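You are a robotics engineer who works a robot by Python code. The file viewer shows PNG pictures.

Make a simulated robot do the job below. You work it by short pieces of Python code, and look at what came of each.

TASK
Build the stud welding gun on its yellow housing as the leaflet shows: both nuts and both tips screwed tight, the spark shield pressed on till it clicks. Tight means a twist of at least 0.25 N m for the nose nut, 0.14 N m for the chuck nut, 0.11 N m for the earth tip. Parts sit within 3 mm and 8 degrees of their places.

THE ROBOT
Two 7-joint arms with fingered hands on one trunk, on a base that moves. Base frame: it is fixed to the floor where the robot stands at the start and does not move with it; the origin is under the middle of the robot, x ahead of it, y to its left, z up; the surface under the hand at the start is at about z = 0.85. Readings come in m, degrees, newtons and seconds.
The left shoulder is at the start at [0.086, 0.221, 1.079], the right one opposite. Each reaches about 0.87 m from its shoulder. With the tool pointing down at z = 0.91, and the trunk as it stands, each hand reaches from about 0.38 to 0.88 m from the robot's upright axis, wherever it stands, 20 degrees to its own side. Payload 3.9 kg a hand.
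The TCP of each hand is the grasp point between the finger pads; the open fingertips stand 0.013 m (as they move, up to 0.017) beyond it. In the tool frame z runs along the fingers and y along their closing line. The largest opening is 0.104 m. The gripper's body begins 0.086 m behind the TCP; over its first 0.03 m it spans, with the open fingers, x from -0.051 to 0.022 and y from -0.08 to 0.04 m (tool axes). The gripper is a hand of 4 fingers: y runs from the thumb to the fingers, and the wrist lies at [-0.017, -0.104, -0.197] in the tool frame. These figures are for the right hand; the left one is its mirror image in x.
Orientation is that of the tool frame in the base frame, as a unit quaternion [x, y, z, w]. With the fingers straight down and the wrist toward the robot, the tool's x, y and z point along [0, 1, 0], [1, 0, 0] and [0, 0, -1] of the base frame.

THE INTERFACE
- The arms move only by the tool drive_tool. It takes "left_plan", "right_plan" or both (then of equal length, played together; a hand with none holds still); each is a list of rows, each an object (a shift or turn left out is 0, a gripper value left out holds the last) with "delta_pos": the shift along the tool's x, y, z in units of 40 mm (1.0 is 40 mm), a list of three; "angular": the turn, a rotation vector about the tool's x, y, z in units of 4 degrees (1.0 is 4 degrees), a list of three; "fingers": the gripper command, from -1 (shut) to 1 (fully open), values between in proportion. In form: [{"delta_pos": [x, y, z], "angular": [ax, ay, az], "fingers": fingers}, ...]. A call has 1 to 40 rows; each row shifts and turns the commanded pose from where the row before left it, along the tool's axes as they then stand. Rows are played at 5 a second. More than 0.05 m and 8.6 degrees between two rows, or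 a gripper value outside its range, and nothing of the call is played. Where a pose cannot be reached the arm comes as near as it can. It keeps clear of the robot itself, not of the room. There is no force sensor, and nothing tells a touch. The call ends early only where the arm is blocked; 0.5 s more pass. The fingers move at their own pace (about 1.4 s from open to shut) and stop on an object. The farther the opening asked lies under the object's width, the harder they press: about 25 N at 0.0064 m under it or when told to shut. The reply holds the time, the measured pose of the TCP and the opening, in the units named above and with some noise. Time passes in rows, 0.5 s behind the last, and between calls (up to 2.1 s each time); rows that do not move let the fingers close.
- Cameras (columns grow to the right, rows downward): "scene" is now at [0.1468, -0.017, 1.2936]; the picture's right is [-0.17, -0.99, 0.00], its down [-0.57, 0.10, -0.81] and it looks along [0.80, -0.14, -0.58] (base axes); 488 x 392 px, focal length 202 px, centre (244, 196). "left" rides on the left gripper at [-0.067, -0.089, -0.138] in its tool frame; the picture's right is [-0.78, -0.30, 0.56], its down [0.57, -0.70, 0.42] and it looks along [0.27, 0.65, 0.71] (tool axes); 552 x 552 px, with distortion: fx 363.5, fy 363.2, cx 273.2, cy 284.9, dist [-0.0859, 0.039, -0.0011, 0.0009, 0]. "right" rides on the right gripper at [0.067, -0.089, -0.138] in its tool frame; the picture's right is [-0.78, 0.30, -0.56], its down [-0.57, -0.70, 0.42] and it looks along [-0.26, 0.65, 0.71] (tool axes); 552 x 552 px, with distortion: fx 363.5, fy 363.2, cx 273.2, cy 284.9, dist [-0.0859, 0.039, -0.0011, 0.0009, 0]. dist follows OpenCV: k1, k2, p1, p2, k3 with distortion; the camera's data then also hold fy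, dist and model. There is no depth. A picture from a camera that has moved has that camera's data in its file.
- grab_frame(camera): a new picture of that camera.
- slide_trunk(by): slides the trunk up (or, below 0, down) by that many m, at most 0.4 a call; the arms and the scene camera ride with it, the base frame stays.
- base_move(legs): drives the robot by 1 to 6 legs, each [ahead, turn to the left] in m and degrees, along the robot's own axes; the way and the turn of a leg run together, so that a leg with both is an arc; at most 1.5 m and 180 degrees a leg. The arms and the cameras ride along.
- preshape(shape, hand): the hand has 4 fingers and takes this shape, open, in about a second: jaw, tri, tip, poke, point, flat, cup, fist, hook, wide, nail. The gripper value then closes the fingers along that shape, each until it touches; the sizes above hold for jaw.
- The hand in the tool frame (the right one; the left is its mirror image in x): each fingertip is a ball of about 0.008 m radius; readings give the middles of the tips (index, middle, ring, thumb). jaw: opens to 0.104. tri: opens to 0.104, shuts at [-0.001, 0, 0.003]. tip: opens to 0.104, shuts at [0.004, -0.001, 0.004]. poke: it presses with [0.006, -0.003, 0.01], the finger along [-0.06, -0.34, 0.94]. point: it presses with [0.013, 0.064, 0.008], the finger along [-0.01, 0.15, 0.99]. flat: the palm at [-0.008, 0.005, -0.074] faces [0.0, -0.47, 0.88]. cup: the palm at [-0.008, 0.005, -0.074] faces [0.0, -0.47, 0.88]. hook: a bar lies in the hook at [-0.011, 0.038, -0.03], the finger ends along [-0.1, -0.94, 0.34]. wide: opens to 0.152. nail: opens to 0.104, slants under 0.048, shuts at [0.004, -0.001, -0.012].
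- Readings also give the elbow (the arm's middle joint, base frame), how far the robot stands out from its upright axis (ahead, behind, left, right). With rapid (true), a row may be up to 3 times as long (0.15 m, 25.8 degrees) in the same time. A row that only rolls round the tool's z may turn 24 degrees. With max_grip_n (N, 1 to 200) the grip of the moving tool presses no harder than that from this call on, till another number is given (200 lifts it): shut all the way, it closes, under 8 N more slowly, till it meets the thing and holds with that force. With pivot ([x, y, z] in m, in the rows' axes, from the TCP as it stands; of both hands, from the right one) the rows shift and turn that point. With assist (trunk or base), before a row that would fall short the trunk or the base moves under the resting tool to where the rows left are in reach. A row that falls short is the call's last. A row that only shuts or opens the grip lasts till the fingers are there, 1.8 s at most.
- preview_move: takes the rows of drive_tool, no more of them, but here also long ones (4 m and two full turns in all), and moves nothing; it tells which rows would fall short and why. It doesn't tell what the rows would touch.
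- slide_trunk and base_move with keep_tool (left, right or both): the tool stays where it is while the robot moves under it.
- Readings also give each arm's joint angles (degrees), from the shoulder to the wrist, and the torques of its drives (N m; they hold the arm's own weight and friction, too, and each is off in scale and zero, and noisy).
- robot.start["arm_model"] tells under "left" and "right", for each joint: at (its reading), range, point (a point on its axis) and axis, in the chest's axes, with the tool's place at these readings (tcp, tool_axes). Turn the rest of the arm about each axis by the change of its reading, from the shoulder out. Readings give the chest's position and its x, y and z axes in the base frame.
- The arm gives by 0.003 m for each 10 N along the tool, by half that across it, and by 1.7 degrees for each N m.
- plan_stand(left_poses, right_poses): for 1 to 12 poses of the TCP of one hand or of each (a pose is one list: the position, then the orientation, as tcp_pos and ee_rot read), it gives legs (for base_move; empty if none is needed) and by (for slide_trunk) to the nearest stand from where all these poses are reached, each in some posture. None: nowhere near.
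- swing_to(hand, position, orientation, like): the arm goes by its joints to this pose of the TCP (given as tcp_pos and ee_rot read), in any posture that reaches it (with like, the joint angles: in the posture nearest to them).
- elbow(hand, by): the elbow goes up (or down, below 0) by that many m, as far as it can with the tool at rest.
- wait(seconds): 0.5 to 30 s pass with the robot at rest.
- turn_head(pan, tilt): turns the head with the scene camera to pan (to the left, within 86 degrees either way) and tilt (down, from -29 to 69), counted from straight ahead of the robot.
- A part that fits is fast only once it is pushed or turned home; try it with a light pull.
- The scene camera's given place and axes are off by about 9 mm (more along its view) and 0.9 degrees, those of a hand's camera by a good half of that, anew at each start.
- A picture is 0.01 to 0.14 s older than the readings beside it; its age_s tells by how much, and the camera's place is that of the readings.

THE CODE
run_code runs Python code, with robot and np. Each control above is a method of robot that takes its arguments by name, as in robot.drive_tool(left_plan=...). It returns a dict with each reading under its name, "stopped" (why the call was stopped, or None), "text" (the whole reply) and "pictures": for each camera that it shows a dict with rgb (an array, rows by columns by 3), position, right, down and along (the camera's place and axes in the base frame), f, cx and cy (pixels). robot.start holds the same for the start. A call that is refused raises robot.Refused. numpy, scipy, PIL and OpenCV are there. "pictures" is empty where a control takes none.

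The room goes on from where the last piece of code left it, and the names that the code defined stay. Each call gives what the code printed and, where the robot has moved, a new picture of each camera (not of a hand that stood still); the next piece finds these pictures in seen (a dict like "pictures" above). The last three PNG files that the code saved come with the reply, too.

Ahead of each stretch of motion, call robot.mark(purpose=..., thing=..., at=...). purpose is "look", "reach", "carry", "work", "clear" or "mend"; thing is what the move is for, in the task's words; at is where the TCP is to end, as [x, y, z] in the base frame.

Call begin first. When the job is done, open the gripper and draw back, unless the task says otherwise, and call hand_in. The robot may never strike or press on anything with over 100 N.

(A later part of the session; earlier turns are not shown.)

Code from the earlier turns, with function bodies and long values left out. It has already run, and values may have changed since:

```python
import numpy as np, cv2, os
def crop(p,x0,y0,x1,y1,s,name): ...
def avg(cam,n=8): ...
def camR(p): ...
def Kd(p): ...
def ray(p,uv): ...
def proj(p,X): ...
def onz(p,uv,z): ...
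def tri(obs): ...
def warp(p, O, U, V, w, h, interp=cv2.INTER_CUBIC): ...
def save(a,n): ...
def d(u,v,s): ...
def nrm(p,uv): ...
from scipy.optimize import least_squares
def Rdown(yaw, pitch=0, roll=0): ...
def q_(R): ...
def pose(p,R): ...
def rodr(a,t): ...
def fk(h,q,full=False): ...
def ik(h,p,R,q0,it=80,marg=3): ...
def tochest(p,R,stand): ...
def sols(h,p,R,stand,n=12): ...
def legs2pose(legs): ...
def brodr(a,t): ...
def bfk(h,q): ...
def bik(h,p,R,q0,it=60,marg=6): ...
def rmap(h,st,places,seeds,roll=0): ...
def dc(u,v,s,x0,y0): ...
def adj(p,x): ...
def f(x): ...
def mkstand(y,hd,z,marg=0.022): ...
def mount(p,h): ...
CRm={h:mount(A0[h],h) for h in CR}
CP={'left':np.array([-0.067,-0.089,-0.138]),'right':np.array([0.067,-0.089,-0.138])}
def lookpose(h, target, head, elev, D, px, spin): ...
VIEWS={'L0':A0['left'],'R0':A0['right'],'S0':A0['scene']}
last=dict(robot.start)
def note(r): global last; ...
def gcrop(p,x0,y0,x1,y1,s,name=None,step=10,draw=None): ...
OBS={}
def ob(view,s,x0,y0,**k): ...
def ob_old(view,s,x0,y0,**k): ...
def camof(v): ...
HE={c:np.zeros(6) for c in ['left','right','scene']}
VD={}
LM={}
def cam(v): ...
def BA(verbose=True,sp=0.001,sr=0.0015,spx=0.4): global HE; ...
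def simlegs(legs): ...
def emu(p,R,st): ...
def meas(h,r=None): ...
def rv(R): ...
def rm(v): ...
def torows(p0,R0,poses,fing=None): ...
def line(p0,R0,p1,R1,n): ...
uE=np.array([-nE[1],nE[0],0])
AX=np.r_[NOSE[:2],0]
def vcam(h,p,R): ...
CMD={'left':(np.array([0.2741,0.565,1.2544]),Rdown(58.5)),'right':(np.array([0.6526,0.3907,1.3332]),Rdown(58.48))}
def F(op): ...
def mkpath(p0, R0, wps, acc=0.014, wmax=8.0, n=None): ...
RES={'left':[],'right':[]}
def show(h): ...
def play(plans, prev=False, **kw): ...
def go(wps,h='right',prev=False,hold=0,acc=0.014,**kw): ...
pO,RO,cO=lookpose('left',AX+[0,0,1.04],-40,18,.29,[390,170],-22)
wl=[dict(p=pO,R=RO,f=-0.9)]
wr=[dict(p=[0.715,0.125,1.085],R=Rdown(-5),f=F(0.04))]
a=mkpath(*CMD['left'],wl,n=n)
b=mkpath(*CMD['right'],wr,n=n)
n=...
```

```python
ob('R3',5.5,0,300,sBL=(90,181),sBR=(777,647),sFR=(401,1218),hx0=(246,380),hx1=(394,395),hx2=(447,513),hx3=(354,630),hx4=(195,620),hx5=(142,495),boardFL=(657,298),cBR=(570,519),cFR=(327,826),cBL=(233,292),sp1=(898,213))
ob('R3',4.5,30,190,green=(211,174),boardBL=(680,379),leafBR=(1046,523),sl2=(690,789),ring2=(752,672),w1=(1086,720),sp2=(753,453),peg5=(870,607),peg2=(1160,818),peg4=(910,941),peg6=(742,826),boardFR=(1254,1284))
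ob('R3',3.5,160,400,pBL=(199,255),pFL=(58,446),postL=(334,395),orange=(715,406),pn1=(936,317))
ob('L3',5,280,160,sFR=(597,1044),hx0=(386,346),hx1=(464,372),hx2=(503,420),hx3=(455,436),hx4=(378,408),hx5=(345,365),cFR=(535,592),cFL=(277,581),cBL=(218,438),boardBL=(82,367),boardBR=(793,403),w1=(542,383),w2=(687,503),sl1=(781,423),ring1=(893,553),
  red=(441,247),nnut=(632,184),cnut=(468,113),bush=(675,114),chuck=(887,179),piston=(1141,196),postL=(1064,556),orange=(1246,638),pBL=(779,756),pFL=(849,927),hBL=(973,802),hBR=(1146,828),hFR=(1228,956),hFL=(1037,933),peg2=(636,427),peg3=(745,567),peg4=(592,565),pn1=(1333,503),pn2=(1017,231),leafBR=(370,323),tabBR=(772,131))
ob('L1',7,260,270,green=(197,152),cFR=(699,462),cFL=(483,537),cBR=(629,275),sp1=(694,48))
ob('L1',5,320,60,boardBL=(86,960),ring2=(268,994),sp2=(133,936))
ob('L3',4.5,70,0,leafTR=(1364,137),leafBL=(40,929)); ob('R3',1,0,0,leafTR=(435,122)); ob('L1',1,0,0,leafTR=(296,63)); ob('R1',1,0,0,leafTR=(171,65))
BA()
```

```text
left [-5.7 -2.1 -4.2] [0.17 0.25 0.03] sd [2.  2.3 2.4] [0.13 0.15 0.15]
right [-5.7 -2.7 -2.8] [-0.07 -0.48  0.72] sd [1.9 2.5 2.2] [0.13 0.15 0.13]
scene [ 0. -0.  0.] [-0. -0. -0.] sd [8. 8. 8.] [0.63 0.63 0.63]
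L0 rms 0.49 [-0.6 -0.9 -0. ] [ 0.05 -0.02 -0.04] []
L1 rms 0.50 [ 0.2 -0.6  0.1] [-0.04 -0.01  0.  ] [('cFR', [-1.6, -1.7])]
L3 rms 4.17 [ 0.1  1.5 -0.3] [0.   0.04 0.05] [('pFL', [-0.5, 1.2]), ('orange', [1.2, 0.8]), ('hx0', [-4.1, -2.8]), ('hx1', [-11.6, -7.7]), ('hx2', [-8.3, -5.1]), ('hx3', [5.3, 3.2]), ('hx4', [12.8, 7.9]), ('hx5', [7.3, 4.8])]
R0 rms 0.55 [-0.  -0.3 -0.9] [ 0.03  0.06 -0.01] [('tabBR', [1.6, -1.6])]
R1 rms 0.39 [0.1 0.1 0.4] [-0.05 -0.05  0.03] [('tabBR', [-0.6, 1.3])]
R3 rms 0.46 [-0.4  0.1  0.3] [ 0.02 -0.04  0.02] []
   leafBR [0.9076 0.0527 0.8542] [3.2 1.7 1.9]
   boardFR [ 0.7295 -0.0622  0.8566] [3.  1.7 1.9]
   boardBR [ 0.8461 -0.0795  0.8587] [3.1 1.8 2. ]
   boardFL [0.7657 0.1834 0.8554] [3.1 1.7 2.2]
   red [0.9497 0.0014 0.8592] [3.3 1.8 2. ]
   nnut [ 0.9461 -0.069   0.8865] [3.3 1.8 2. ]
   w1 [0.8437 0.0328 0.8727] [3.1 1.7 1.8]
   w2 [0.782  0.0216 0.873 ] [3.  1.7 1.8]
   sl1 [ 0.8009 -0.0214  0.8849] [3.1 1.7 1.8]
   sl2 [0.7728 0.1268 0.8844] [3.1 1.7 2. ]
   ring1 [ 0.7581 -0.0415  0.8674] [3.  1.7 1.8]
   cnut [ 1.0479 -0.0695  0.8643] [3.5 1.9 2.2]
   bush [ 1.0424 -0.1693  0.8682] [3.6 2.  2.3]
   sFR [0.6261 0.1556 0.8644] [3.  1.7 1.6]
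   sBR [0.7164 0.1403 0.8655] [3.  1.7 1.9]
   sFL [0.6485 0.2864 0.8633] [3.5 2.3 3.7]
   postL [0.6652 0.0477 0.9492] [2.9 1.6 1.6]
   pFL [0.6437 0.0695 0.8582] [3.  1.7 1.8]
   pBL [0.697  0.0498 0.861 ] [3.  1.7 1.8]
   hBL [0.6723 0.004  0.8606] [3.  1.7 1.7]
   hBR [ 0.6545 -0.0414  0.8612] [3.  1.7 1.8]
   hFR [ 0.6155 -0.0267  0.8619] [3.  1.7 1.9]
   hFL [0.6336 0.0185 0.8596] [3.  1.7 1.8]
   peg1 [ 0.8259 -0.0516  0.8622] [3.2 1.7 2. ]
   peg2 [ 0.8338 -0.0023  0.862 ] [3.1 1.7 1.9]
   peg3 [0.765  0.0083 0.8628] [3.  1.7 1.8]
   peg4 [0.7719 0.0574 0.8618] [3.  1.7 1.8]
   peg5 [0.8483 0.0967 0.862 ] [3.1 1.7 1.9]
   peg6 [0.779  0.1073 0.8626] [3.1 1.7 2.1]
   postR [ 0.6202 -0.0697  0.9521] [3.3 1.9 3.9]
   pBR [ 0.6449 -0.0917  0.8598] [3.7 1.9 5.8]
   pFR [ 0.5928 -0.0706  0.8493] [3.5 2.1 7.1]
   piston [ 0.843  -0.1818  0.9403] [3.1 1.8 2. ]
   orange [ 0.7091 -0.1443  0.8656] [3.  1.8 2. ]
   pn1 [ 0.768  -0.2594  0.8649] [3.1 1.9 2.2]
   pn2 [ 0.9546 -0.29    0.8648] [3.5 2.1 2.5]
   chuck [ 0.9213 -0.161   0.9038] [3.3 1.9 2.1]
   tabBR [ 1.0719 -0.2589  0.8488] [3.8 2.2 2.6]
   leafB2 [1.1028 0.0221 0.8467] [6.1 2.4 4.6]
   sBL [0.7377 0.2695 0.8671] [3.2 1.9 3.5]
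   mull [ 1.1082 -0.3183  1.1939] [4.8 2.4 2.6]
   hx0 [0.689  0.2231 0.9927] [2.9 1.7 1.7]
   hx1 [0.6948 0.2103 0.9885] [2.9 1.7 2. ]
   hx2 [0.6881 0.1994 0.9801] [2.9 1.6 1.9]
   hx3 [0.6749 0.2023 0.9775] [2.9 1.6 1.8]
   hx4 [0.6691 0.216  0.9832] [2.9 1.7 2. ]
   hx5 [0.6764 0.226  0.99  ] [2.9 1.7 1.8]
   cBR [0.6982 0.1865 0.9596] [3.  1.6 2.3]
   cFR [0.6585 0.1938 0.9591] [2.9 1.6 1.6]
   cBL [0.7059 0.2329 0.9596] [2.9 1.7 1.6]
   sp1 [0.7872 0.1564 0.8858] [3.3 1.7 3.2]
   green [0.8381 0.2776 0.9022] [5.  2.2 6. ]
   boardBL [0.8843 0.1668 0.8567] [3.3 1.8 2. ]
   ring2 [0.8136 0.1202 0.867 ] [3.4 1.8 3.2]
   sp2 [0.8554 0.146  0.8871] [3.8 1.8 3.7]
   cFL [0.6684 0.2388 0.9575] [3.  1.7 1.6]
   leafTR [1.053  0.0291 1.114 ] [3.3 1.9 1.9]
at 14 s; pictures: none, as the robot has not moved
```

```python
hl=[OBS['hx%d'%i]['L3'].copy() for i in range(6)]
for sh in range(6):
    e=[np.abs(np.array(tri([(cam('R3'),OBS['hx%d'%i]['R3']),(cam('L3'),hl[(i+sh)%6])])[1])).max() for i in range(6)]; print(sh,np.round(e,1))
sh=min(range(6),key=lambda sh:sum(np.abs(np.array(tri([(cam('R3'),OBS['hx%d'%i]['R3']),(cam('L3'),hl[(i+sh)%6])])[1])).max() for i in range(6)))
for i in range(6): OBS['hx%d'%i]['L3']=hl[(i+sh)%6]; LM.pop('hx%d'%i)
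OBS['cFR'].pop('L1'); OBS.pop('tabBR')
# leaflet plane features by patch matching
def leafframe():
    BR=LM['leafBR']; TR=LM['leafTR']; up=(TR-BR)/np.linalg.norm(TR-BR); u=-uE-up*(-uE@up); u/=np.linalg.norm(u); return BR,u,up
BRp,lu,lup=leafframe()
def patch(v,X,U,V,hw,res):
    n=int(2*hw/res)+1
    im=warp(cam(v),X-U*hw+V*hw,U*res,-V*res,n,n).astype(np.float32).mean(2); return im
def subpix(r_):
    j,i=np.unravel_index(np.argmax(r_),r_.shape)
    if not(0<i<r_.shape[1]-1 and 0<j<r_.shape[0]-1): return None
    dx=.5*(r_[j,i-1]-r_[j,i+1])/(r_[j,i-1]-2*r_[j,i]+r_[j,i+1]); dy=.5*(r_[j-1,i]-r_[j+1,i])/(r_[j-1,i]-2*r_[j,i]+r_[j+1,i])
    return i+dx,j+dy,r_[j,i]
LEAFP={}
for a_ in range(6):
    for b_ in range(3):
        LEAFP['lf%d%d'%(a_,b_)]=BRp-lu*(0.042+0.068*a_)+lup*(0.045+0.087*b_)
def matchleaf(views,ref='L3',thr=.9):
    for n,X0 in LEAFP.items():
        X=LM.get(n,X0); res=.0005; hw=.026; m=.005
        if n not in OBS: OBS[n]={ref:proj(cam(ref),X)}
        T=cv2.GaussianBlur(patch(ref,X,lu,lup,hw,res),(0,0),2)
        off=OBS[n][ref]-proj(cam(ref),X)
        for v in views:
            c=np.array([proj(cam(v),X+lu*s1*(hw+m)+lup*s2*(hw+m)) for s1 in(-1,1) for s2 in (-1,1)])
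            if c.min()<2 or c.max()>VIEWS[v]['rgb'].shape[0]-3 or (X-cam(v)['position'])@cam(v)['along']<.1: continue
            I=cv2.GaussianBlur(patch(v,X,lu,lup,hw+m,res),(0,0),2)
            r_=cv2.matchTemplate(I,T,cv2.TM_CCOEFF_NORMED); s=subpix(r_)
            if s is None or s[2]<thr: continue
            c0=(r_.shape[0]-1)/2
            OBS[n][v]=proj(cam(v),X+lu*(s[0]-c0)*res-lup*(s[1]-c0)*res)
        OBS[n][ref]=proj(cam(ref),X)
BA(False)
BRp,lu,lup=leafframe()
matchleaf(['L0','L1','R0','R1','R2','R3'])
print({n:list(OBS[n]) for n in LEAFP})
BA()
```

```text
0 [ 3.9 10.4  7.3  4.7 11.   6.6]
1 [15.7 19.   2.7 15.7 18.2  3.2]
2 [24.6 14.2  8.4 22.6 14.9  8.6]
3 [19.7  2.8 15.3 19.5  3.4 17.5]
4 [ 7.9  4.3 12.1  8.4  5.2 12.5]
5 [0.6 1.  1.  0.  0.4 0.8]
left [-5.4 -2.  -4.4] [0.14 0.27 0.  ] sd [2.  2.3 2.4] [0.13 0.15 0.15]
right [-5.2 -2.8 -2.8] [-0.11 -0.54  0.67] sd [1.9 2.5 2.2] [0.13 0.15 0.14]
scene [0. 0. 0.] [-0.  0. -0.] sd [8. 8. 8.] [0.63 0.63 0.63]
L0 rms 0.49 [-0.6 -1.  -0.1] [ 0.04 -0.01 -0.04] []
L1 rms 0.36 [ 0.3 -0.5  0.1] [-0.03 -0.02 -0.01] []
L3 rms 0.56 [ 0.   1.4 -0.2] [-0.01  0.05  0.05] [('pFL', [-0.4, 1.3]), ('orange', [1.2, 0.7]), ('hx1', [0.9, 0.6]), ('hx2', [0.9, 0.6])]
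R0 rms 0.35 [ 0.1 -0.4 -0.8] [0.02 0.03 0.  ] []
R1 rms 0.30 [0.1 0.1 0.4] [-0.03 -0.03  0.02] []
R3 rms 0.37 [-0.5  0.2  0.2] [ 0.   -0.04  0.02] []
{'lf00': ['L3', 'L0', 'L1', 'R0', 'R1', 'R3'], 'lf01': ['L3', 'L0', 'L1', 'R1', 'R3'], 'lf02': ['L3', 'L1', 'R1', 'R3'], 'lf10': ['L3', 'L0', 'L1', 'R0', 'R1', 'R3'], 'lf11': ['L3', 'L0', 'L1', 'R1', 'R3'], 'lf12': ['L3', 'L0', 'L1', 'R1', 'R3'], 'lf20': ['L3', 'L0', 'L1', 'R2', 'R3'], 'lf21': ['L3', 'L0', 'L1', 'R1', 'R3'], 'lf22': ['L3', 'L0', 'L1', 'R3'], 'lf30': ['L3', 'L0', 'R3'], 'lf31': ['L3', 'L0', 'R3'], 'lf32': ['L3', 'L0', 'L1', 'R2'], 'lf40': ['L3', 'R3'], 'lf41': ['L3', 'L0'], 'lf42': ['L3', 'L0'], 'lf50': ['L3'], 'lf51': ['L3', 'L0'], 'lf52': ['L3', 'L0']}
left [-5.2 -3.3 -3. ] [0.18 0.24 0.08] sd [1.8 1.7 1.7] [0.12 0.13 0.12]
right [-4.2 -2.9 -1.7] [-0.05 -0.59  0.77] sd [1.8 2.1 1.6] [0.12 0.13 0.11]
scene [-0. -0. -0.] [ 0.  0. -0.] sd [8. 8. 8.] [0.63 0.63 0.63]
L0 rms 0.43 [-0.8 -1.2  0.2] [ 0.06 -0.01 -0.03] [('boardFL', [-0.5, 0.9])]
L1 rms 0.33 [ 0.3 -0.4  0.1] [-0.02 -0.01 -0.03] []
L3 rms 0.47 [ 0.1  1.4 -0.5] [-0.02  0.03  0.06] [('pFL', [-0.4, 1.2]), ('orange', [1.1, 0.8]), ('hx1', [0.9, 0.6]), ('hx2', [1.0, 0.6])]
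R0 rms 0.34 [ 0.  -0.5 -0.6] [ 0.    0.04 -0.  ] []
R1 rms 0.28 [0.3 0.4 0.3] [-0.03 -0.02  0.02] []
R2 rms 0.18 [-0.3  0.   0.2] [ 0.01 -0.03  0.01] []
R3 rms 0.33 [-0.3 -0.1 -0. ] [ 0.02 -0.02  0.03] [('boardFL', [1.1, 0.0])]
   leafBR [0.9084 0.0521 0.8546] [2.4 1.5 1.8]
   boardFR [ 0.7306 -0.0627  0.8566] [2.1 1.4 1.8]
   boardBR [ 0.8469 -0.08    0.8588] [2.3 1.5 1.8]
   boardFL [0.767  0.1827 0.8552] [2.2 1.4 2.1]
   red [9.503e-01 8.000e-04 8.595e-01] [2.6 1.5 1.9]
   nnut [ 0.9468 -0.0695  0.8866] [2.6 1.6 1.9]
   w1 [0.8446 0.0323 0.8729] [2.2 1.4 1.7]
   w2 [0.7829 0.0211 0.8733] [2.2 1.4 1.7]
   sl1 [ 0.8018 -0.0219  0.8851] [2.2 1.4 1.7]
   sl2 [0.7742 0.1261 0.8842] [2.2 1.4 1.9]
   ring1 [ 0.7591 -0.042   0.8675] [2.1 1.4 1.7]
   cnut [ 1.0484 -0.07    0.8645] [2.9 1.7 2.1]
   bush [ 1.043  -0.1698  0.8682] [2.9 1.8 2.1]
   sFR [0.6273 0.155  0.8648] [1.9 1.3 1.6]
   sBR [0.7176 0.1397 0.8656] [2.1 1.3 1.8]
   sFL [0.6494 0.285  0.8643] [2.6 1.9 3.5]
   postL [0.6663 0.047  0.9494] [2.  1.3 1.6]
   pFL [0.6448 0.0689 0.8586] [1.9 1.3 1.7]
   pBL [0.6981 0.0492 0.8612] [2.  1.4 1.7]
   hBL [0.6734 0.0035 0.8608] [2.  1.3 1.7]
   hBR [ 0.6556 -0.0418  0.8613] [2.  1.4 1.7]
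   hFR [ 0.6166 -0.027   0.8622] [2.  1.4 1.8]
   hFL [0.6347 0.0181 0.8599] [2.  1.4 1.7]
   peg1 [ 0.8268 -0.0521  0.8623] [2.3 1.5 1.9]
   peg2 [ 0.8347 -0.0028  0.8622] [2.2 1.4 1.7]
   peg3 [0.7659 0.0078 0.8631] [2.1 1.4 1.7]
   peg4 [0.7729 0.0569 0.8622] [2.1 1.4 1.7]
   peg5 [0.8492 0.0961 0.8624] [2.3 1.4 1.8]
   peg6 [0.7803 0.1065 0.8625] [2.2 1.4 2. ]
   postR [ 0.6209 -0.0705  0.9531] [2.4 1.6 3.9]
   pBR [ 0.6457 -0.0923  0.8605] [2.9 1.6 5.8]
   pFR [ 0.5935 -0.0713  0.8508] [2.6 1.9 7.1]
   piston [ 0.8438 -0.1823  0.9403] [2.4 1.6 1.9]
   orange [ 0.7101 -0.1448  0.8655] [2.1 1.5 1.8]
   pn1 [ 0.769  -0.2598  0.8647] [2.3 1.7 2. ]
   pn2 [ 0.9552 -0.2902  0.8647] [2.8 2.  2.3]
   chuck [ 0.9221 -0.1615  0.9038] [2.5 1.7 2. ]
   leafB2 [1.1056 0.0224 0.8452] [5.8 2.3 4.5]
   sBL [0.7392 0.2692 0.8665] [2.3 1.5 3.4]
   mull [ 1.1121 -0.3199  1.1926] [4.4 2.3 2.4]
   hx0 [0.6921 0.2231 0.9857] [2.  1.4 1.6]
   hx1 [0.6976 0.2102 0.9846] [2.  1.4 1.6]
   hx2 [0.6888 0.1993 0.9848] [2.  1.4 1.6]
   hx3 [0.6744 0.2013 0.9854] [1.9 1.3 1.6]
   hx4 [0.6694 0.2147 0.9866] [1.9 1.3 1.6]
   hx5 [0.6778 0.2251 0.9869] [2.  1.4 1.6]
   cBR [0.6995 0.1857 0.9593] [2.1 1.3 2.3]
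   cFR [0.6597 0.1931 0.9598] [1.9 1.3 1.6]
   cBL [0.7071 0.2322 0.96  ] [2.  1.4 1.6]
   sp1 [0.7889 0.1556 0.885 ] [2.5 1.4 3.1]
   green [0.8415 0.2778 0.8993] [4.4 2.  5.8]
   boardBL [0.8853 0.1662 0.8572] [2.5 1.5 2. ]
   ring2 [0.8152 0.1194 0.8664] [2.6 1.5 3.2]
   sp2 [0.8574 0.1452 0.8861] [3.2 1.5 3.6]
   cFL [0.6696 0.238  0.9578] [2.  1.4 1.6]
   leafTR [1.0535 0.0283 1.1143] [2.7 1.7 1.8]
   lf00 [0.9375 0.0903 0.894 ] [2.4 1.5 1.8]
   lf01 [0.9802 0.0831 0.9697] [2.5 1.5 1.8]
   lf02 [1.0235 0.0755 1.0452] [2.6 1.6 1.8]
   lf10 [0.9488 0.1571 0.894 ] [2.5 1.5 1.8]
   lf11 [0.9915 0.1499 0.9695] [2.6 1.6 1.8]
   lf12 [1.0347 0.1426 1.0453] [2.7 1.6 1.8]
   lf20 [0.9595 0.2241 0.8942] [2.6 1.5 1.8]
   lf21 [1.0029 0.2169 0.9695] [2.6 1.6 1.8]
   lf22 [1.0456 0.2098 1.0454] [2.9 1.7 1.8]
   lf30 [0.9709 0.2911 0.894 ] [2.7 1.6 1.9]
   lf31 [1.0138 0.2841 0.9696] [2.8 1.6 1.8]
   lf32 [1.0577 0.277  1.0453] [2.9 1.7 1.8]
   lf40 [0.9822 0.3583 0.8938] [2.8 1.7 2. ]
   lf41 [1.0251 0.3514 0.9697] [3.3 1.8 1.9]
   lf42 [1.0682 0.3443 1.0455] [3.4 1.8 1.9]
   lf51 [1.0364 0.4187 0.9697] [3.5 1.9 2. ]
   lf52 [1.0792 0.4117 1.0456] [3.6 1.9 1.9]
at 14 s; pictures: none, as the robot has not moved
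```

```python
from scipy.ndimage import map_coordinates
def basis(a):
    e1=np.cross([0,1.,0],a); e1/=np.linalg.norm(e1); return e1,np.cross(a,e1)
def axis_(tx,ty):
    a=np.array([tx,ty,1.]); return a/np.linalg.norm(a)
def inside(Pn,c,a,prof,eps=0.0004):
    q=Pn-c; z=q@a; r=np.linalg.norm(q-z[...,None]*a,axis=-1)
    pr=np.array(prof,float); zz=pr[:,1]+np.arange(len(pr))*1e-7
    return (z>zz[0]+eps*.3)&(z<zz[-1]-eps*.3)&(r<np.interp(z,zz,pr[:,0])-eps)
def samples(o,c,a,prof,rings=(),nz=0.0012):
    # outline samples as (kind,index,t) ; prof from bottom to top [(r,z)], rings: extra circles (r,z)
    S=[]
    for i in range(len(prof)-1):
        h=prof[i+1][1]-prof[i][1]
        if h>0.0015:
            n=max(2,min(int(h/nz),25))
            for t in (np.arange(n)+.5)/n: S+=[(0,i,t),(1,i,t)]
    for i,pp in enumerate(list(prof)+list(rings)):
        if len(pp)>2 and pp[2]==0: continue
        n=int(np.clip(2*np.pi*pp[0]/nz,16,70))
        for t in np.arange(n)/n*2*np.pi: S.append((2,i,t))
    return np.array(S)
def pts3(S,o,c,a,prof,rings=()):
    al=np.array([p[:2] for p in list(prof)+list(rings)],float); k=S[:,0]; i=S[:,1].astype(int); t=S[:,2]
    e1,e2=basis(a); q=o-c; oz=q@a; ox,oy=q@e1,q@e2; D=np.hypot(ox,oy); ph=np.arctan2(oy,ox)
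    j=np.minimum(i+1,len(al)-1); line=k<2
    r=np.where(line,al[i,0]+(al[j,0]-al[i,0])*t,al[i,0]); z=np.where(line,al[i,1]+(al[j,1]-al[i,1])*t,al[i,1])
    sl=np.where(line,(al[j,0]-al[i,0])/np.maximum(al[j,1]-al[i,1],1e-6),0)
    cs=np.clip((r+sl*(oz-z))/D,-1,1); th=np.where(line,ph+np.where(k==0,1,-1)*np.arccos(cs),t)
    rad=np.cos(th)[:,None]*e1+np.sin(th)[:,None]*e2
    X=c+rad*r[:,None]+a*z[:,None]
    T=np.where(line[:,None],a+rad*sl[:,None],np.cross(a,rad))
    return X,T
def capdist(Pn,A,B):
    ab=B-A; t=np.clip(((Pn-A)@ab)/(ab@ab),0,1); return np.linalg.norm(Pn-A-t[...,None]*ab,axis=-1)
def visible(X,o,solids,caps):
    dv=o-X; L_=np.linalg.norm(dv,axis=1); dv/=L_[:,None]; ts=np.r_[np.arange(.0005,.02,.0005),np.arange(.02,.15,.002)]
    Pn=X[:,None]+dv[:,None]*ts[None,:,None]; vis=np.ones(len(X),bool)
    for c,a,prof,eps in solids: vis&=~inside(Pn,c,a,[p[:2] for p in prof],eps).any(1)
    for A,B,r_ in caps: vis&=~(capdist(Pn,A,B)<r_).any(1)
    return vis
def fingercaps(p,R,tips,shape='tri'):
    T=np.array(tips); caps=[]
    for i in ([0,1] if shape in('tri','jaw') else [0]):
        t=T[i]; k=t+[0,.004,-.026]; k2=t+[0,.012,-.05]; caps+=[(t,k,.0105),(k,k2,.012),(k2,np.array([t[0],.025,-.09]),.012),(t+[0,.006,.006],k,.006)]
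    t=T[3]; k=t+[0,-.005,-.028]; k2=np.array([0,t[1]*.5-.018,-.056]); caps+=[(t,k,.011),(k+[-.008,0,0],k+[.008,0,0],.012),(k,k2,.014),(k2,np.array([0,-.035,-.1]),.02),(t+[0,-.006,.007],k,.007)]
    return [(p+R@A,p+R@B,r_) for A,B,r_ in caps]
def findedges(p,uv,nv,w):
    im=p.get('rgbf'); im=p['rgb'].astype(np.float32) if im is None else im
    ts=np.arange(-w-1,w+1.01,.25); tv=np.c_[-nv[:,1],nv[:,0]]; pr=0
    for s_ in (-.6,0,.6):
        Q=(uv+tv*s_)[:,None]+nv[:,None]*ts[None,:,None]
        pr=pr+np.stack([cv2.remap(im[...,ch],Q[...,0].astype(np.float32),Q[...,1].astype(np.float32),cv2.INTER_CUBIC) for ch in range(3)],-1)/3
    g=np.linalg.norm(pr[:,4:]-pr[:,:-4],axis=2); tt=ts[2:-2]
    pk=np.zeros_like(g,bool); pk[:,1:-1]=(g[:,1:-1]>=g[:,:-2])&(g[:,1:-1]>g[:,2:])
    sc=np.where(pk,np.sqrt(g)*np.exp(-.5*(tt/(w*.8))**2),0); j=np.clip(sc.argmax(1),1,len(tt)-2); n=np.arange(len(uv))
    den=g[n,j-1]-2*g[n,j]+g[n,j+1]; off=tt[j]+.25*np.clip(.5*(g[n,j-1]-g[n,j+1])/np.where(den<0,den,-1),-1,1)
    return off,np.where(sc.max(1)>0,g[n,j],0)
def fit(views,model,x0,sig,ws=(4,3,2,1.5,1.2),gmin=7,name=None,zoom=10,occ=None,pad=12,quiet=False,show_=None):
    # views: list of cams (dicts); model(x)->(c,a,prof,rings); sig: prior sd (0 = fixed); occ: per view (solids,caps)
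    x0=np.array(x0,float); sig=np.array(sig,float); fr=sig>0; x=x0.copy(); occ=occ or [([],[])]*len(views)
    for w in list(ws)+[None]:
        data=[]
        for p,(sol,caps) in zip(views,occ):
            c,a,prof,rings=model(x); o=p['position']; S=samples(o,c,a,prof,rings); X,T=pts3(S,o,c,a,prof,rings)
            ok=visible(X,o,[(c,a,prof,.0004)]+list(sol),caps)
            uv=proj(p,X); t2=proj(p,X+T*1e-4)-uv; tl=np.linalg.norm(t2,axis=1); nv=np.c_[t2[:,1],-t2[:,0]]/np.maximum(tl,1e-9)[:,None]
            ok&=(uv.min(1)>4)&(uv[:,0]<p['rgb'].shape[1]-5)&(uv[:,1]<p['rgb'].shape[0]-5)
            if ok.sum()<3: data.append(None); continue
            off,g=findedges(p,uv[ok],nv[ok],w or ws[-1])
            wt=np.clip((g-gmin)/20,0,1)*np.sqrt(np.minimum(tl[ok]*12,1.5))
            data.append((p,S[ok],uv[ok]+nv[ok]*off[:,None],nv[ok],wt,uv[ok],off))
        if w is None: break
        def res(y):
            xx=x.copy(); xx[fr]=y; c,a,prof,rings=model(xx); out=[]
            for dd in data:
                if dd is None: continue
                p,S,E,nv,wt=dd[:5]; X,_=pts3(S,p['position'],c,a,prof,rings)
                e=((proj(p,X)-E)*nv).sum(1); sc=max(.3,w/5)
                out.append(wt*np.sign(e)*np.sqrt(np.log1p((e/sc)**2)+1e-12)*sc/.6)
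            return np.concatenate(out+[(y-x0[fr])/sig[fr]])
        s=least_squares(res,x[fr],x_scale=np.minimum(sig[fr],.01),diff_step=None,max_nfev=15); x[fr]=s.x
    sd=np.zeros(len(x))
    if len(ws): sd[fr]=np.sqrt(np.diag(np.linalg.pinv(s.jac.T@s.jac)))
    tiles=[]; info=[]
    for dd in data:
        if dd is None: continue
        p,S,E,nv,wt,uv,off=dd; info.append((int((wt>.2).sum()),round(float(np.median(np.abs(off[wt>.2]))),2) if (wt>.2).any() else None))
        lo=uv.min(0)-pad; hi=uv.max(0)+pad; ce=(lo+hi)/2; hw=(hi-lo).max()/2; sz=640 if len(views)<=2 else 440
        tiles.append(gcrop(p,ce[0]-hw,ce[1]-hw,ce[0]+hw,ce[1]+hw,sz/(2*hw),draw=[(uv,(0,255,255))])[:sz-1,:sz-1])
    if tiles:
        while len(tiles)>3 and len(tiles)%3: tiles.append(tiles[0]*0)
        im=np.hstack(tiles) if len(tiles)<=3 else np.vstack([np.hstack(tiles[i:i+3]) for i in range(0,len(tiles),3)])
        if name: save(im,name)
        fit.im=im
    if not quiet: print('x',np.round(x*1e3,2).tolist(),'sd',np.round(sd*1e3,2).tolist(),info)
    return x
UP=np.array([0,0,1.]); ZT=0.850
def cyl(x): return x[:3],UP,[(x[3],0),(x[3],x[4])],[]
V=[cam(v) for v in ['L0','L1','L3','R0','R1']]
xr=fit(V,cyl,[.950,.001,ZT,.011,.02],[.005,.005,.005,.003,.005],name='a.png')
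xb=fit([cam('R0'),cam('R1')],lambda x:(x[:3],UP,[(x[3],0),(x[3],x[4])],[(x[5],x[4])]),list(onz(cam('R1'),np.array([68.2,372.]),.89)[:2])+[ZT,.011,.04,.008],[.005,.005,.001,.003,.01,.002],name='b.png')
xn=fit([cam('L1'),cam('L3'),cam('R3')],lambda x:(x[:3],UP,[(x[3],-x[4]),(x[3],0)],[]),[.6833,.2123,.9857,.0205,.025],[.003,.003,.003,.002,.005],name='c.png')
```

```text
x [950.71, 0.78, 850.54, 11.01, 15.98] sd [0.24, 0.1, 0.28, 0.09, 0.3] [(116, 0.16), (116, 0.13), (116, 0.13), (115, 0.19), (116, 0.16)]
x [622.94, -130.08, 848.81, 8.69, 44.65, 8.6] sd [0.35, 0.12, 0.92, 0.1, 0.65, 0.1] [(141, 0.23), (152, 0.7)]
x [683.4, 212.31, 985.89, 19.16, 24.94] sd [0.06, 0.04, 0.11, 0.03, 0.18] [(134, 0.3), (136, 0.24), (131, 0.21)]
at 14 s; pictures: a.png, b.png, c.png
```

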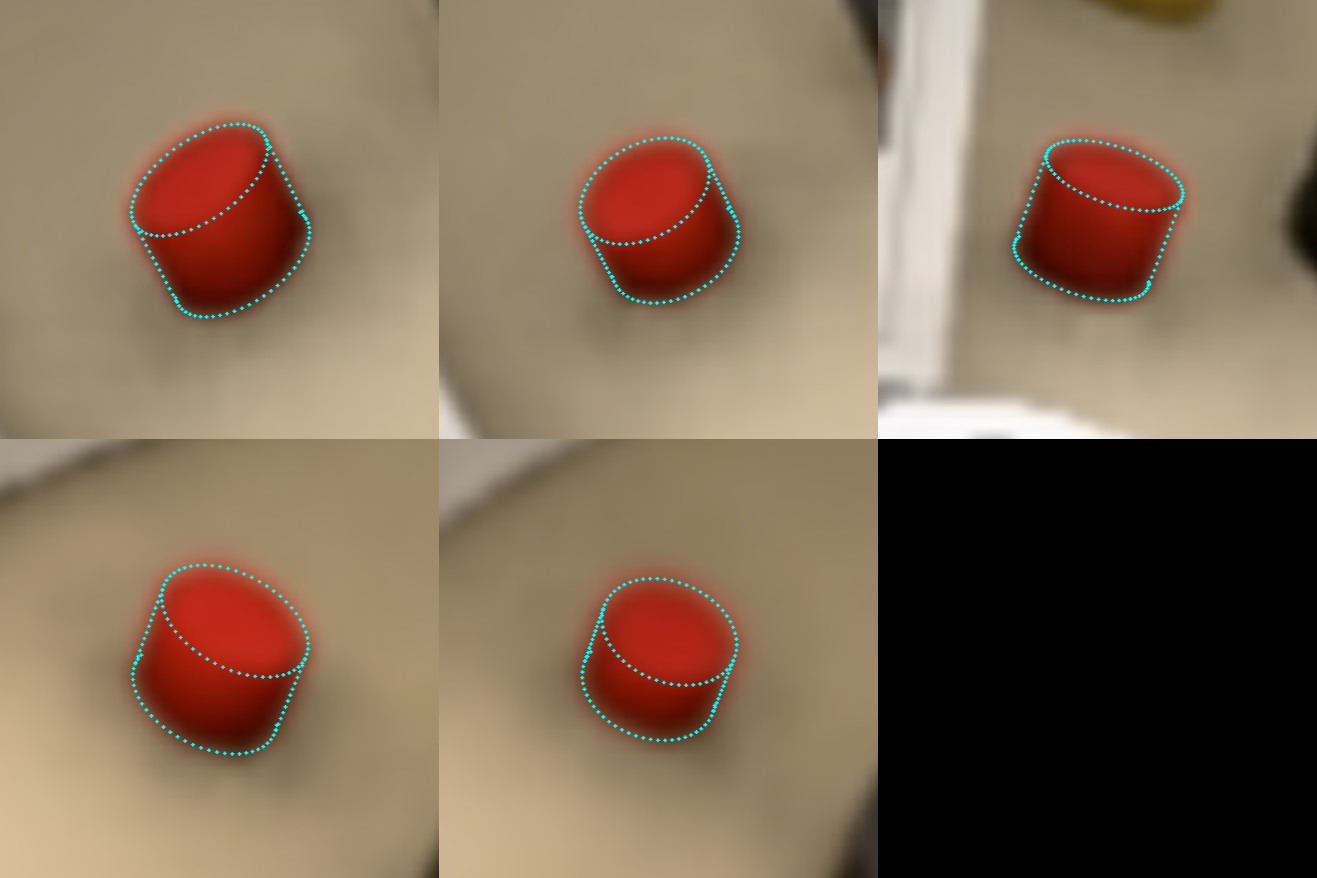

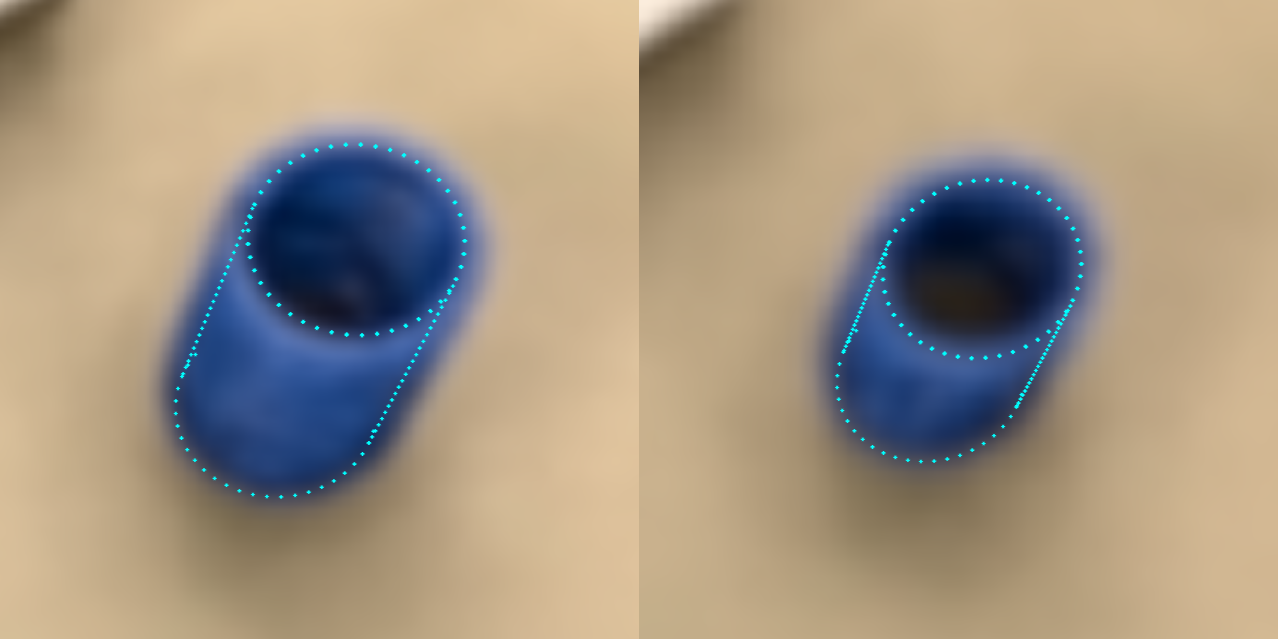

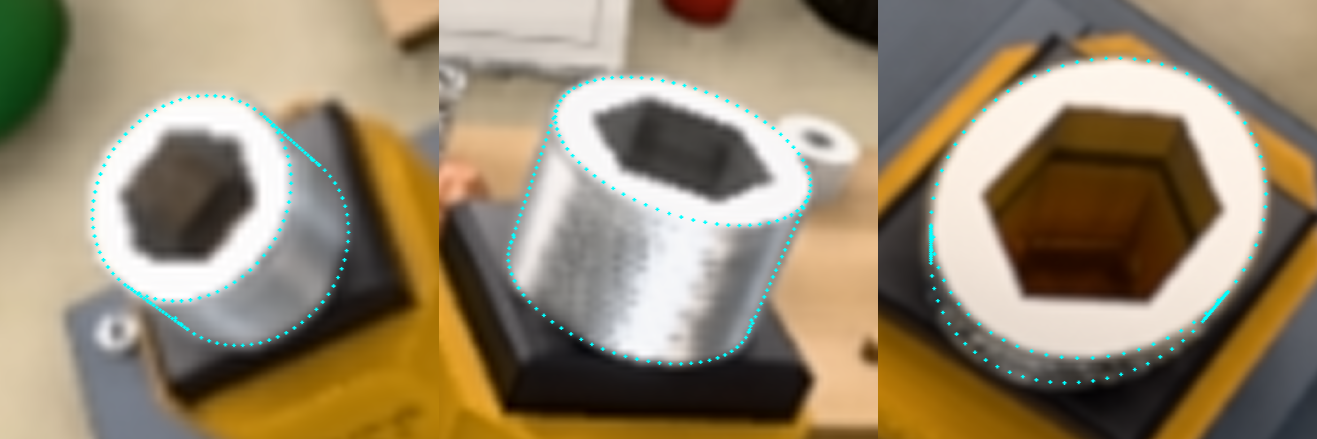

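```python
def sphere(p,c,r,n=60):
    v=c-p['position']; D=np.linalg.norm(v); v/=D; e1=np.cross(v,[0.1,0,1.]); e1/=np.linalg.norm(e1); e2=np.cross(v,e1); t=np.arange(n)/n*2*np.pi
    return proj(p,c-v*r*r/D+r*np.sqrt(1-r*r/D/D)*(np.cos(t)[:,None]*e1+np.sin(t)[:,None]*e2))
def toolof(v):
    # tool pose that belongs to a (refined) hand view
    h=camof(v); p=adj(VIEWS[v],VD.get(v,np.zeros(6))); R=camR(p)@CRm[h].T; return p['position']-R@CP[h],R
pt,Rt=toolof('R3'); print(pt,meas('right')[0],CMD['right'][0],np.degrees(rv(Rt@meas('right')[1].T)))
TIPS={'R3':np.array(last['right_fingertips'])}
T=pt+TIPS['R3']@Rt.T
gcrop(cam('R3'),230,270,350,450,6,'a.png',draw=[(sphere(cam('R3'),T[i],.008),(0,255,255)) for i in (0,1,3)])
gcrop(cam('L3'),415,60,530,160,10,'b.png',draw=[(sphere(cam('L3'),T[i],.008),(0,255,255)) for i in (0,1,3)])
for v in ['R0','R1','R2','R3','L0','L1','L2','L3']:
    print(v,np.round(toolof(v)[0],4))
```

```text
[0.71677508 0.12405196 1.08373442] [0.7159 0.1246 1.0845] [0.715 0.125 1.085] [-0.04384096 -0.16692478 -0.14160826]
R0 [ 0.561  -0.2322  1.1339]
R1 [ 0.562  -0.2317  1.3317]
R2 [0.6537 0.3892 1.3327]
R3 [0.7168 0.1241 1.0837]
L0 [0.5114 0.1824 1.0556]
L1 [0.5127 0.1824 1.2544]
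L2 [0.2752 0.564  1.2554]
L3 [0.5695 0.3303 0.9938]
at 14 s; pictures: a.png, b.png
```

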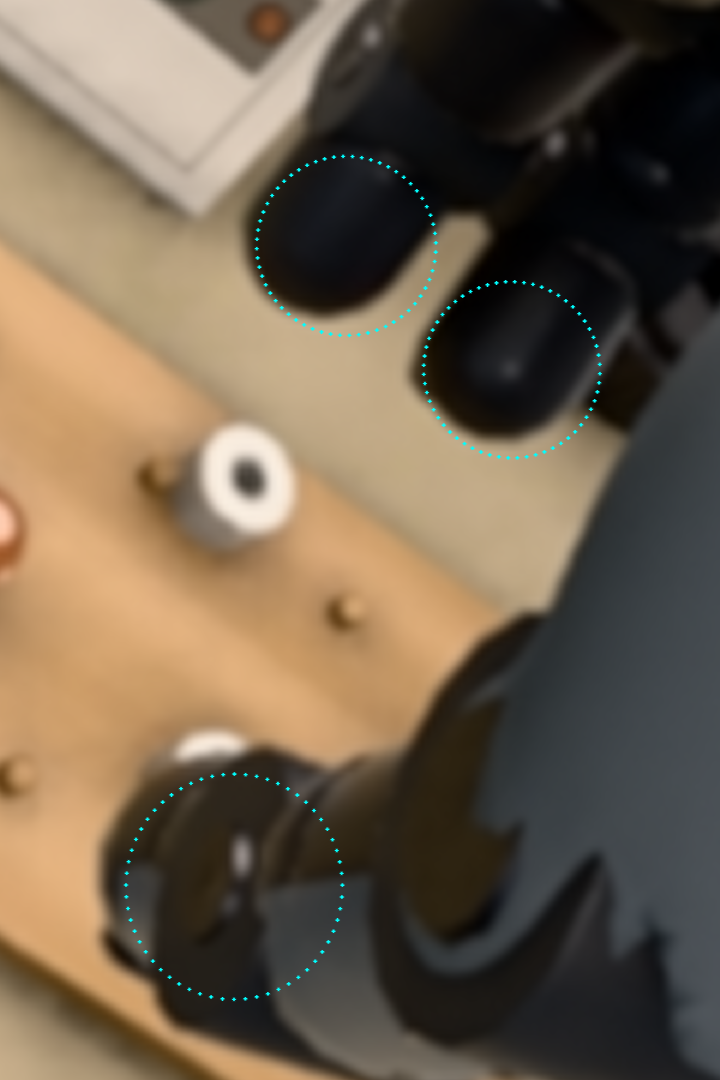

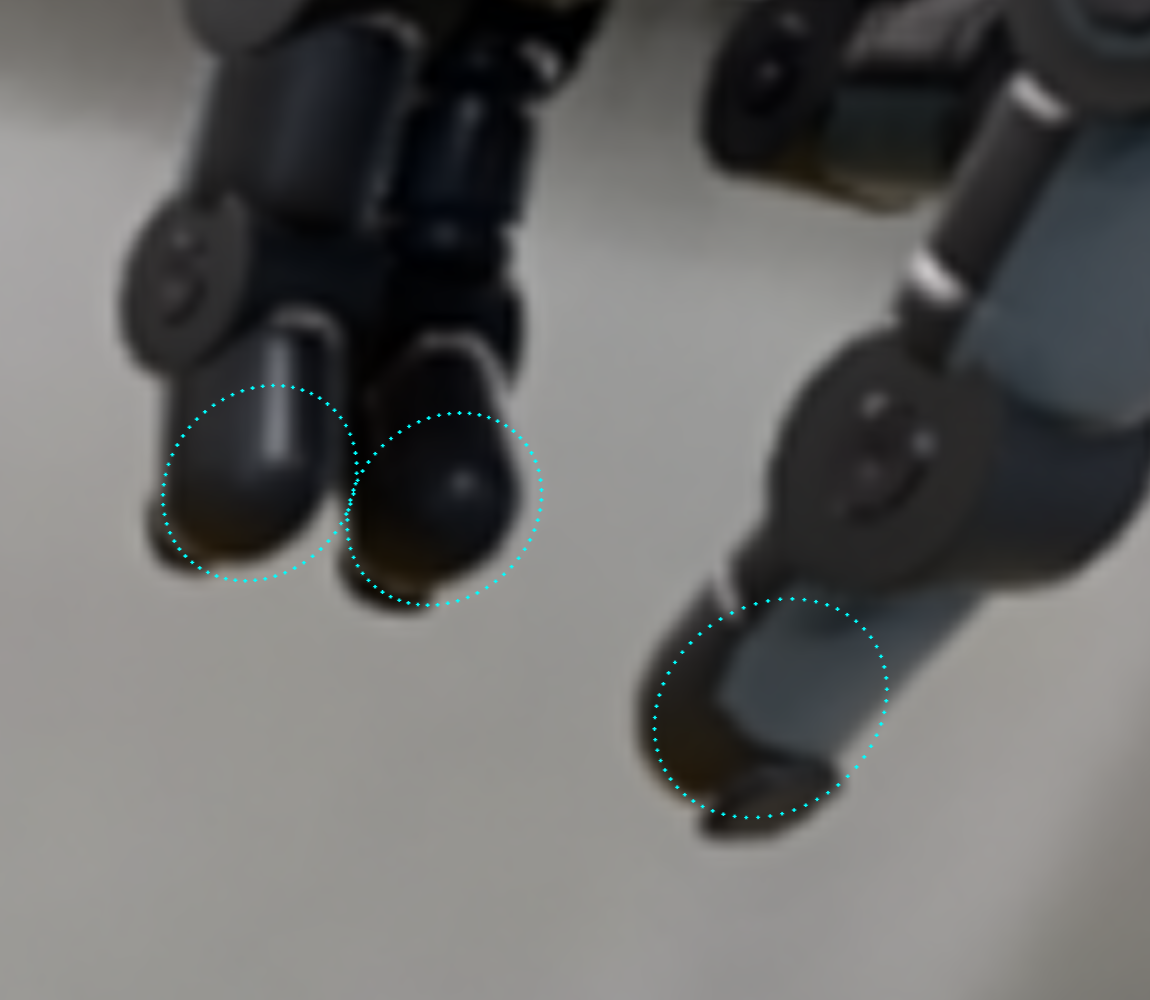

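```python
TIPOBS=[('R3','R3',TIPS['R3'][0],np.array([230+328/6,270+233/6])),('R3','R3',TIPS['R3'][1],np.array([230+497/6,270+357/6])),
('L3','R3',TIPS['R3'][0],np.array([415+24.5,60+47.3])),('L3','R3',TIPS['R3'][1],np.array([415+43.3,60+49.6])),('L3','R3',TIPS['R3'][3],np.array([415+74.8,60+70.2]))]
from scipy.sparse import lil_matrix
FS={'left':0.,'right':0.,'scene':0.}
FLAT=[['boardFR','boardBR','boardFL','boardBL'],['sFR','sBR','sFL','sBL'],['peg1','peg2','peg3','peg4','peg5','peg6'],['pFL','pBL','hBL','hBR','hFR','hFL','pBR','pFR'],['w1','w2'],['sl1','sl2'],['ring1','ring2'],['sp1','sp2'],['postL','postR'],['pn1','pn2']]+[['lf%d%d'%(a_,b_) for a_ in range(0)] for b_ in range(0)]
def BA(verbose=True,sp=0.001,sr=0.0015,spx=0.35):
    names=[n for n in OBS if len(OBS[n])>=2]; views=sorted({v for n in names for v in OBS[n]}|{t[0] for t in TIPOBS}|{t[1] for t in TIPOBS})
    for n in names:
        if n not in LM: LM[n]=tri([(cam(v),uv) for v,uv in OBS[n].items()])[0]
    cs=['left','right','scene']
    x0=np.r_[np.concatenate([HE[c] for c in cs]),np.concatenate([VD.get(v,np.zeros(6)) for v in views]),np.concatenate([LM[n] for n in names])]
    idx={v:[i for i,n in enumerate(names) if v in OBS[n]] for v in views}
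    U={v:np.array([OBS[names[i]][v] for i in idx[v]]).reshape(-1,2) for v in views}
    nv=len(views); base={v:(VIEWS[v]['position'],camR(VIEWS[v]),{k:VIEWS[v][k] for k in ('f','fy','cx','cy','dist') if k in VIEWS[v]}) for v in views}
    fl=[[names.index(n) for n in g if n in names] for g in FLAT]
    def pj(o,R,k,X):
        c=(X-o)@R; x=c[:,0]/c[:,2]; y=c[:,1]/c[:,2]; r2=x*x+y*y; dd=k.get('dist',np.zeros(5)); kk=1+dd[0]*r2+dd[1]*r2*r2
        return np.c_[k['f']*(x*kk+2*dd[2]*x*y+dd[3]*(r2+2*x*x))+k['cx'],k.get('fy',k['f'])*(y*kk+dd[2]*(r2+2*y*y)+2*dd[3]*x*y)+k['cy']]
    def res(x,detail=False):
        X=x[18+6*nv:].reshape(-1,3); out=[]; det={}; C={}; N={}
        for k,v in enumerate(views):
            ci=cs.index(camof(v)); o,R,kk=base[v]; a=x[18+6*k:24+6*k]; b=x[6*ci:6*ci+6]
            o=o+R@a[:3]; R=R@cv2.Rodrigues(a[3:])[0]; N[v]=(o,R); o=o+R@b[:3]; R=R@cv2.Rodrigues(b[3:])[0]; C[v]=(o,R,kk)
            e=pj(o,R,kk,X[idx[v]])-U[v]; det[v]=e
            en=e/spx; nn=np.linalg.norm(en,axis=1,keepdims=True); en=en*np.sqrt(2*(np.sqrt(1+nn**2/2)-1)*2)/np.maximum(nn,1e-9)
            out.append(en.ravel())
        te=[]
        for v,tv,tip,uv in TIPOBS:
            o,R=N[tv]; Rt=R@CRm['right'].T; te.append(pj(*C[v],(o+Rt@(tip-CP['right']))[None])[0]-uv)
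        if detail: return det,np.array(te)
        out.append(np.array(te).ravel()/.8)
        for g in fl: out.append((X[g,2]-X[g,2].mean())/.0004)
        out.append(x[:18]/np.r_[[.004]*3,[.006]*3,[.004]*3,[.006]*3,[.008]*3,[.011]*3])
        out.append((x[18:18+6*nv].reshape(-1,6)/np.r_[[sp]*3,[sr]*3]).ravel())
        return np.concatenate(out)
    s=least_squares(res,x0,x_scale=1e-3,max_nfev=12); x=s.x
    C=np.linalg.pinv(s.jac.T@s.jac); sd=np.sqrt(np.diag(C))
    for i,c in enumerate(cs): HE[c]=x[6*i:6*i+6]
    for k,v in enumerate(views): VD[v]=x[18+6*k:24+6*k]
    for i,n in enumerate(names): LM[n]=x[18+6*nv+3*i:21+6*nv+3*i]
    det,te=res(x,True)
    for i,c in enumerate(cs[:2]): print(c,np.round(HE[c][:3]*1e3,1),np.round(np.degrees(HE[c][3:]),2),'sd',np.round(sd[6*i:6*i+3]*1e3,1),np.round(np.degrees(sd[6*i+3:6*i+6]),2))
    for v in views:
        if not len(det[v]): continue
        e=np.linalg.norm(det[v],axis=1)
        print(v,'rms %.2f'%np.sqrt((e**2).mean()),np.round(VD[v][:3]*1e3,1),np.round(np.degrees(VD[v][3:]),2),[(names[i],np.round(ee,1).tolist()) for i,ee in zip(idx[v],det[v]) if np.linalg.norm(ee)>1.0])
    print('tips',np.round(te,1).tolist())
    if verbose:
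        print({n:np.round(LM[n]*1e3,1).tolist() for n in names if not n.startswith('lf')})
BA()
V=[cam(v) for v in ['L0','L1','L3','R0','R1']]
xr=fit(V,cyl,xr,[.005,.005,.005,.003,.005])
xn=fit([cam('L1'),cam('L3'),cam('R3')],lambda x:(x[:3],UP,[(x[3],-x[4]),(x[3],0)],[]),xn,[.003,.003,.003,.002,.005])
```

```text
left [-3.7 -4.2 -3.3] [0.11 0.15 0.18] sd [1.1 1.1 1.2] [0.1  0.11 0.1 ]
right [-2.4 -1.8 -0.9] [-0.08 -0.71  0.84] sd [0.5 0.4 0.8] [0.11 0.11 0.09]
L0 rms 0.48 [-0.8 -1.2  0.1] [ 0.06 -0.01 -0.01] [('boardFR', [-0.8, -0.8]), ('pFL', [-1.2, -0.7])]
L1 rms 0.34 [ 0.4 -0.7 -0.1] [-0.01  0.01 -0.03] [('leafTR', [0.0, -1.0])]
L3 rms 0.48 [ 0.1  1.7 -0.2] [-0.04  0.01  0.05] [('orange', [1.3, 0.8]), ('hx1', [1.0, 0.7]), ('hx2', [1.0, 0.6])]
R0 rms 0.35 [-0.4 -0.3 -0.5] [0.   0.03 0.  ] []
R1 rms 0.30 [0.5 0.4 0.3] [-0.04 -0.02  0.01] []
R2 rms 0.12 [-0.2  0.1  0.2] [ 0.01 -0.01  0.01] []
R3 rms 0.34 [-0.6 -0.5 -0.3] [ 0.04 -0.04  0.03] [('boardFL', [1.3, 0.4])]
tips [[0.3, -0.1], [-0.1, -0.1], [-0.1, 0.2], [-0.4, 0.5], [0.5, -0.2]]
{'leafBR': [908.6, 51.1, 853.6], 'boardFR': [730.3, -63.6, 856.3], 'boardBR': [847.5, -81.3, 856.8], 'boardFL': [766.2, 181.6, 856.4], 'red': [950.6, -0.2, 858.4], 'nnut': [947.1, -70.7, 885.3], 'w1': [844.6, 31.2, 872.2], 'w2': [783.0, 20.1, 872.3], 'sl1': [801.9, -23.0, 884.0], 'sl2': [774.0, 125.2, 884.0], 'ring1': [759.0, -43.0, 866.5], 'cnut': [1048.9, -71.1, 863.0], 'bush': [1043.5, -171.1, 866.5], 'sFR': [627.0, 154.1, 864.7], 'sBR': [717.6, 138.7, 864.8], 'sFL': [649.0, 284.0, 864.8], 'postL': [666.2, 45.9, 949.0], 'pFL': [644.4, 68.6, 859.7], 'pBL': [698.1, 48.2, 860.2], 'hBL': [673.2, 2.6, 860.1], 'hBR': [655.5, -42.9, 860.2], 'hFR': [617.0, -28.4, 860.3], 'hFL': [634.2, 17.5, 859.9], 'peg1': [826.7, -53.1, 861.5], 'peg2': [834.7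, -3.7, 861.4], 'peg3': [766.1, 6.8, 861.8], 'peg4': [772.8, 55.9, 861.5], 'peg5': [849.3, 95.2, 861.6], 'peg6': [780.4, 105.6, 861.6], 'postR': [622.2, -71.0, 949.1], 'pBR': [645.3, -93.5, 860.1], 'pFR': [590.6, -74.3, 860.0], 'piston': [844.2, -183.7, 938.7], 'orange': [709.9, -146.0, 864.4], 'pn1': [769.1, -261.3, 862.9], 'pn2': [955.4, -291.6, 862.9], 'chuck': [922.5, -162.9, 902.2], 'leafB2': [1106.0, 21.3, 843.9], 'sBL': [739.6, 268.7, 864.8], 'mull': [1113.4, -322.3, 1190.8], 'hx0': [692.1, 222.0, 985.6], 'hx1': [697.5, 209.0, 984.5], 'hx2': [688.7, 198.0, 984.6], 'hx3': [674.4, 200.1, 985.3], 'hx4': [669.4, 213.5, 986.5], 'hx5': [677.8, 224.0, 986.9], 'cBR': [699.5, 184.6, 959.0], 'cFR': [659.6, 192.0, 959.6], 'cBL': [707.0, 231.1, 959.9], 'sp1': [788.7, 154.7, 884.9], 'green': [841.8, 277.1, 898.7], 'boardBL': [885.4, 165.3, 856.5], 'ring2': [814.8, 118.6, 866.4], 'sp2': [857.8, 144.2, 884.9], 'cFL': [669.6, 237.0, 957.8], 'leafTR': [1054.1, 26.6, 1113.5]}
x [950.96, -0.25, 849.41, 11.04, 15.95] sd [0.24, 0.1, 0.28, 0.09, 0.3] [(116, 0.16), (116, 0.12), (116, 0.13), (115, 0.18), (116, 0.16)]
x [683.34, 211.17, 985.79, 19.18, 24.94] sd [0.06, 0.04, 0.11, 0.03, 0.17] [(136, 0.28), (136, 0.22), (132, 0.21)]
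at 14 s; pictures: none, as the robot has not moved
```

```python
ZT=0.8493
cr=cam('R3'); pt,Rt=toolof('R3')
for q in [(0,0,0),(0,0,.04),(0,.015,.045),(0,.02,.05),(0,.025,.05)]: print(q,proj(cr,pt+Rt@np.array(q)))
NV=[3]
def snap(cams=('left','right'),n=6,prefix=None):
    NV[0]+=1; out=[]
    for c in cams:
        v=c[0].upper()+str(NV[0]); VIEWS[v]=avg(c,n); out.append(v)
        if c=='right': TIPS[v]=np.array(last['right_fingertips']); VCMD[v]=CMD['right']
    return out
VCMD={}
Rg=Rdown(-18); red=np.r_[xr[:2],ZT]
pg=red+[0,0,0.0175]-Rg@[-.001,.0015,0]
robot.mark(purpose='reach',thing='red bumper',at=pg.tolist())
r=go([dict(p=[0.88,0.02,0.99],R=Rg,r=.08),dict(p=pg+Rg@[0,-.018,-.04],f=F(.036))])
print(snap())
gcrop(VIEWS['R4'],130,240,400,470,4,'a.png')
```

```text
(0, 0, 0) [287.38373231 359.17481637]
(0, 0, 0.04) [247.03594607 379.00340183]
(0, 0.015, 0.045) [251.43745092 359.39833695]
(0, 0.02, 0.05) [250.1048763  354.92938856]
(0, 0.025, 0.05) [252.76650679 348.35278395]
right t 17.1 tcp [0.9345 0.0043 0.9062] off mm [ 1.8 -2.4 -0.6] rot [-0.19 -0.13  0.18] open 0.0367 q [28.0, 107.4, -69.9, 86.5, -114.8, 41.5, -87.1] trunk 1.2711
   tips [[9.2, 25.4, 4.3], [-10.7, 26.0, 4.4], [-30.6, -6.6, -53.8], [-0.2, -25.6, 2.8]] tq [6.91, 15.56, 6.67, -3.17, -0.03, 0.05, 0.1]
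['L4', 'R4']
at 17 s; pictures: scene, right, a.png
```

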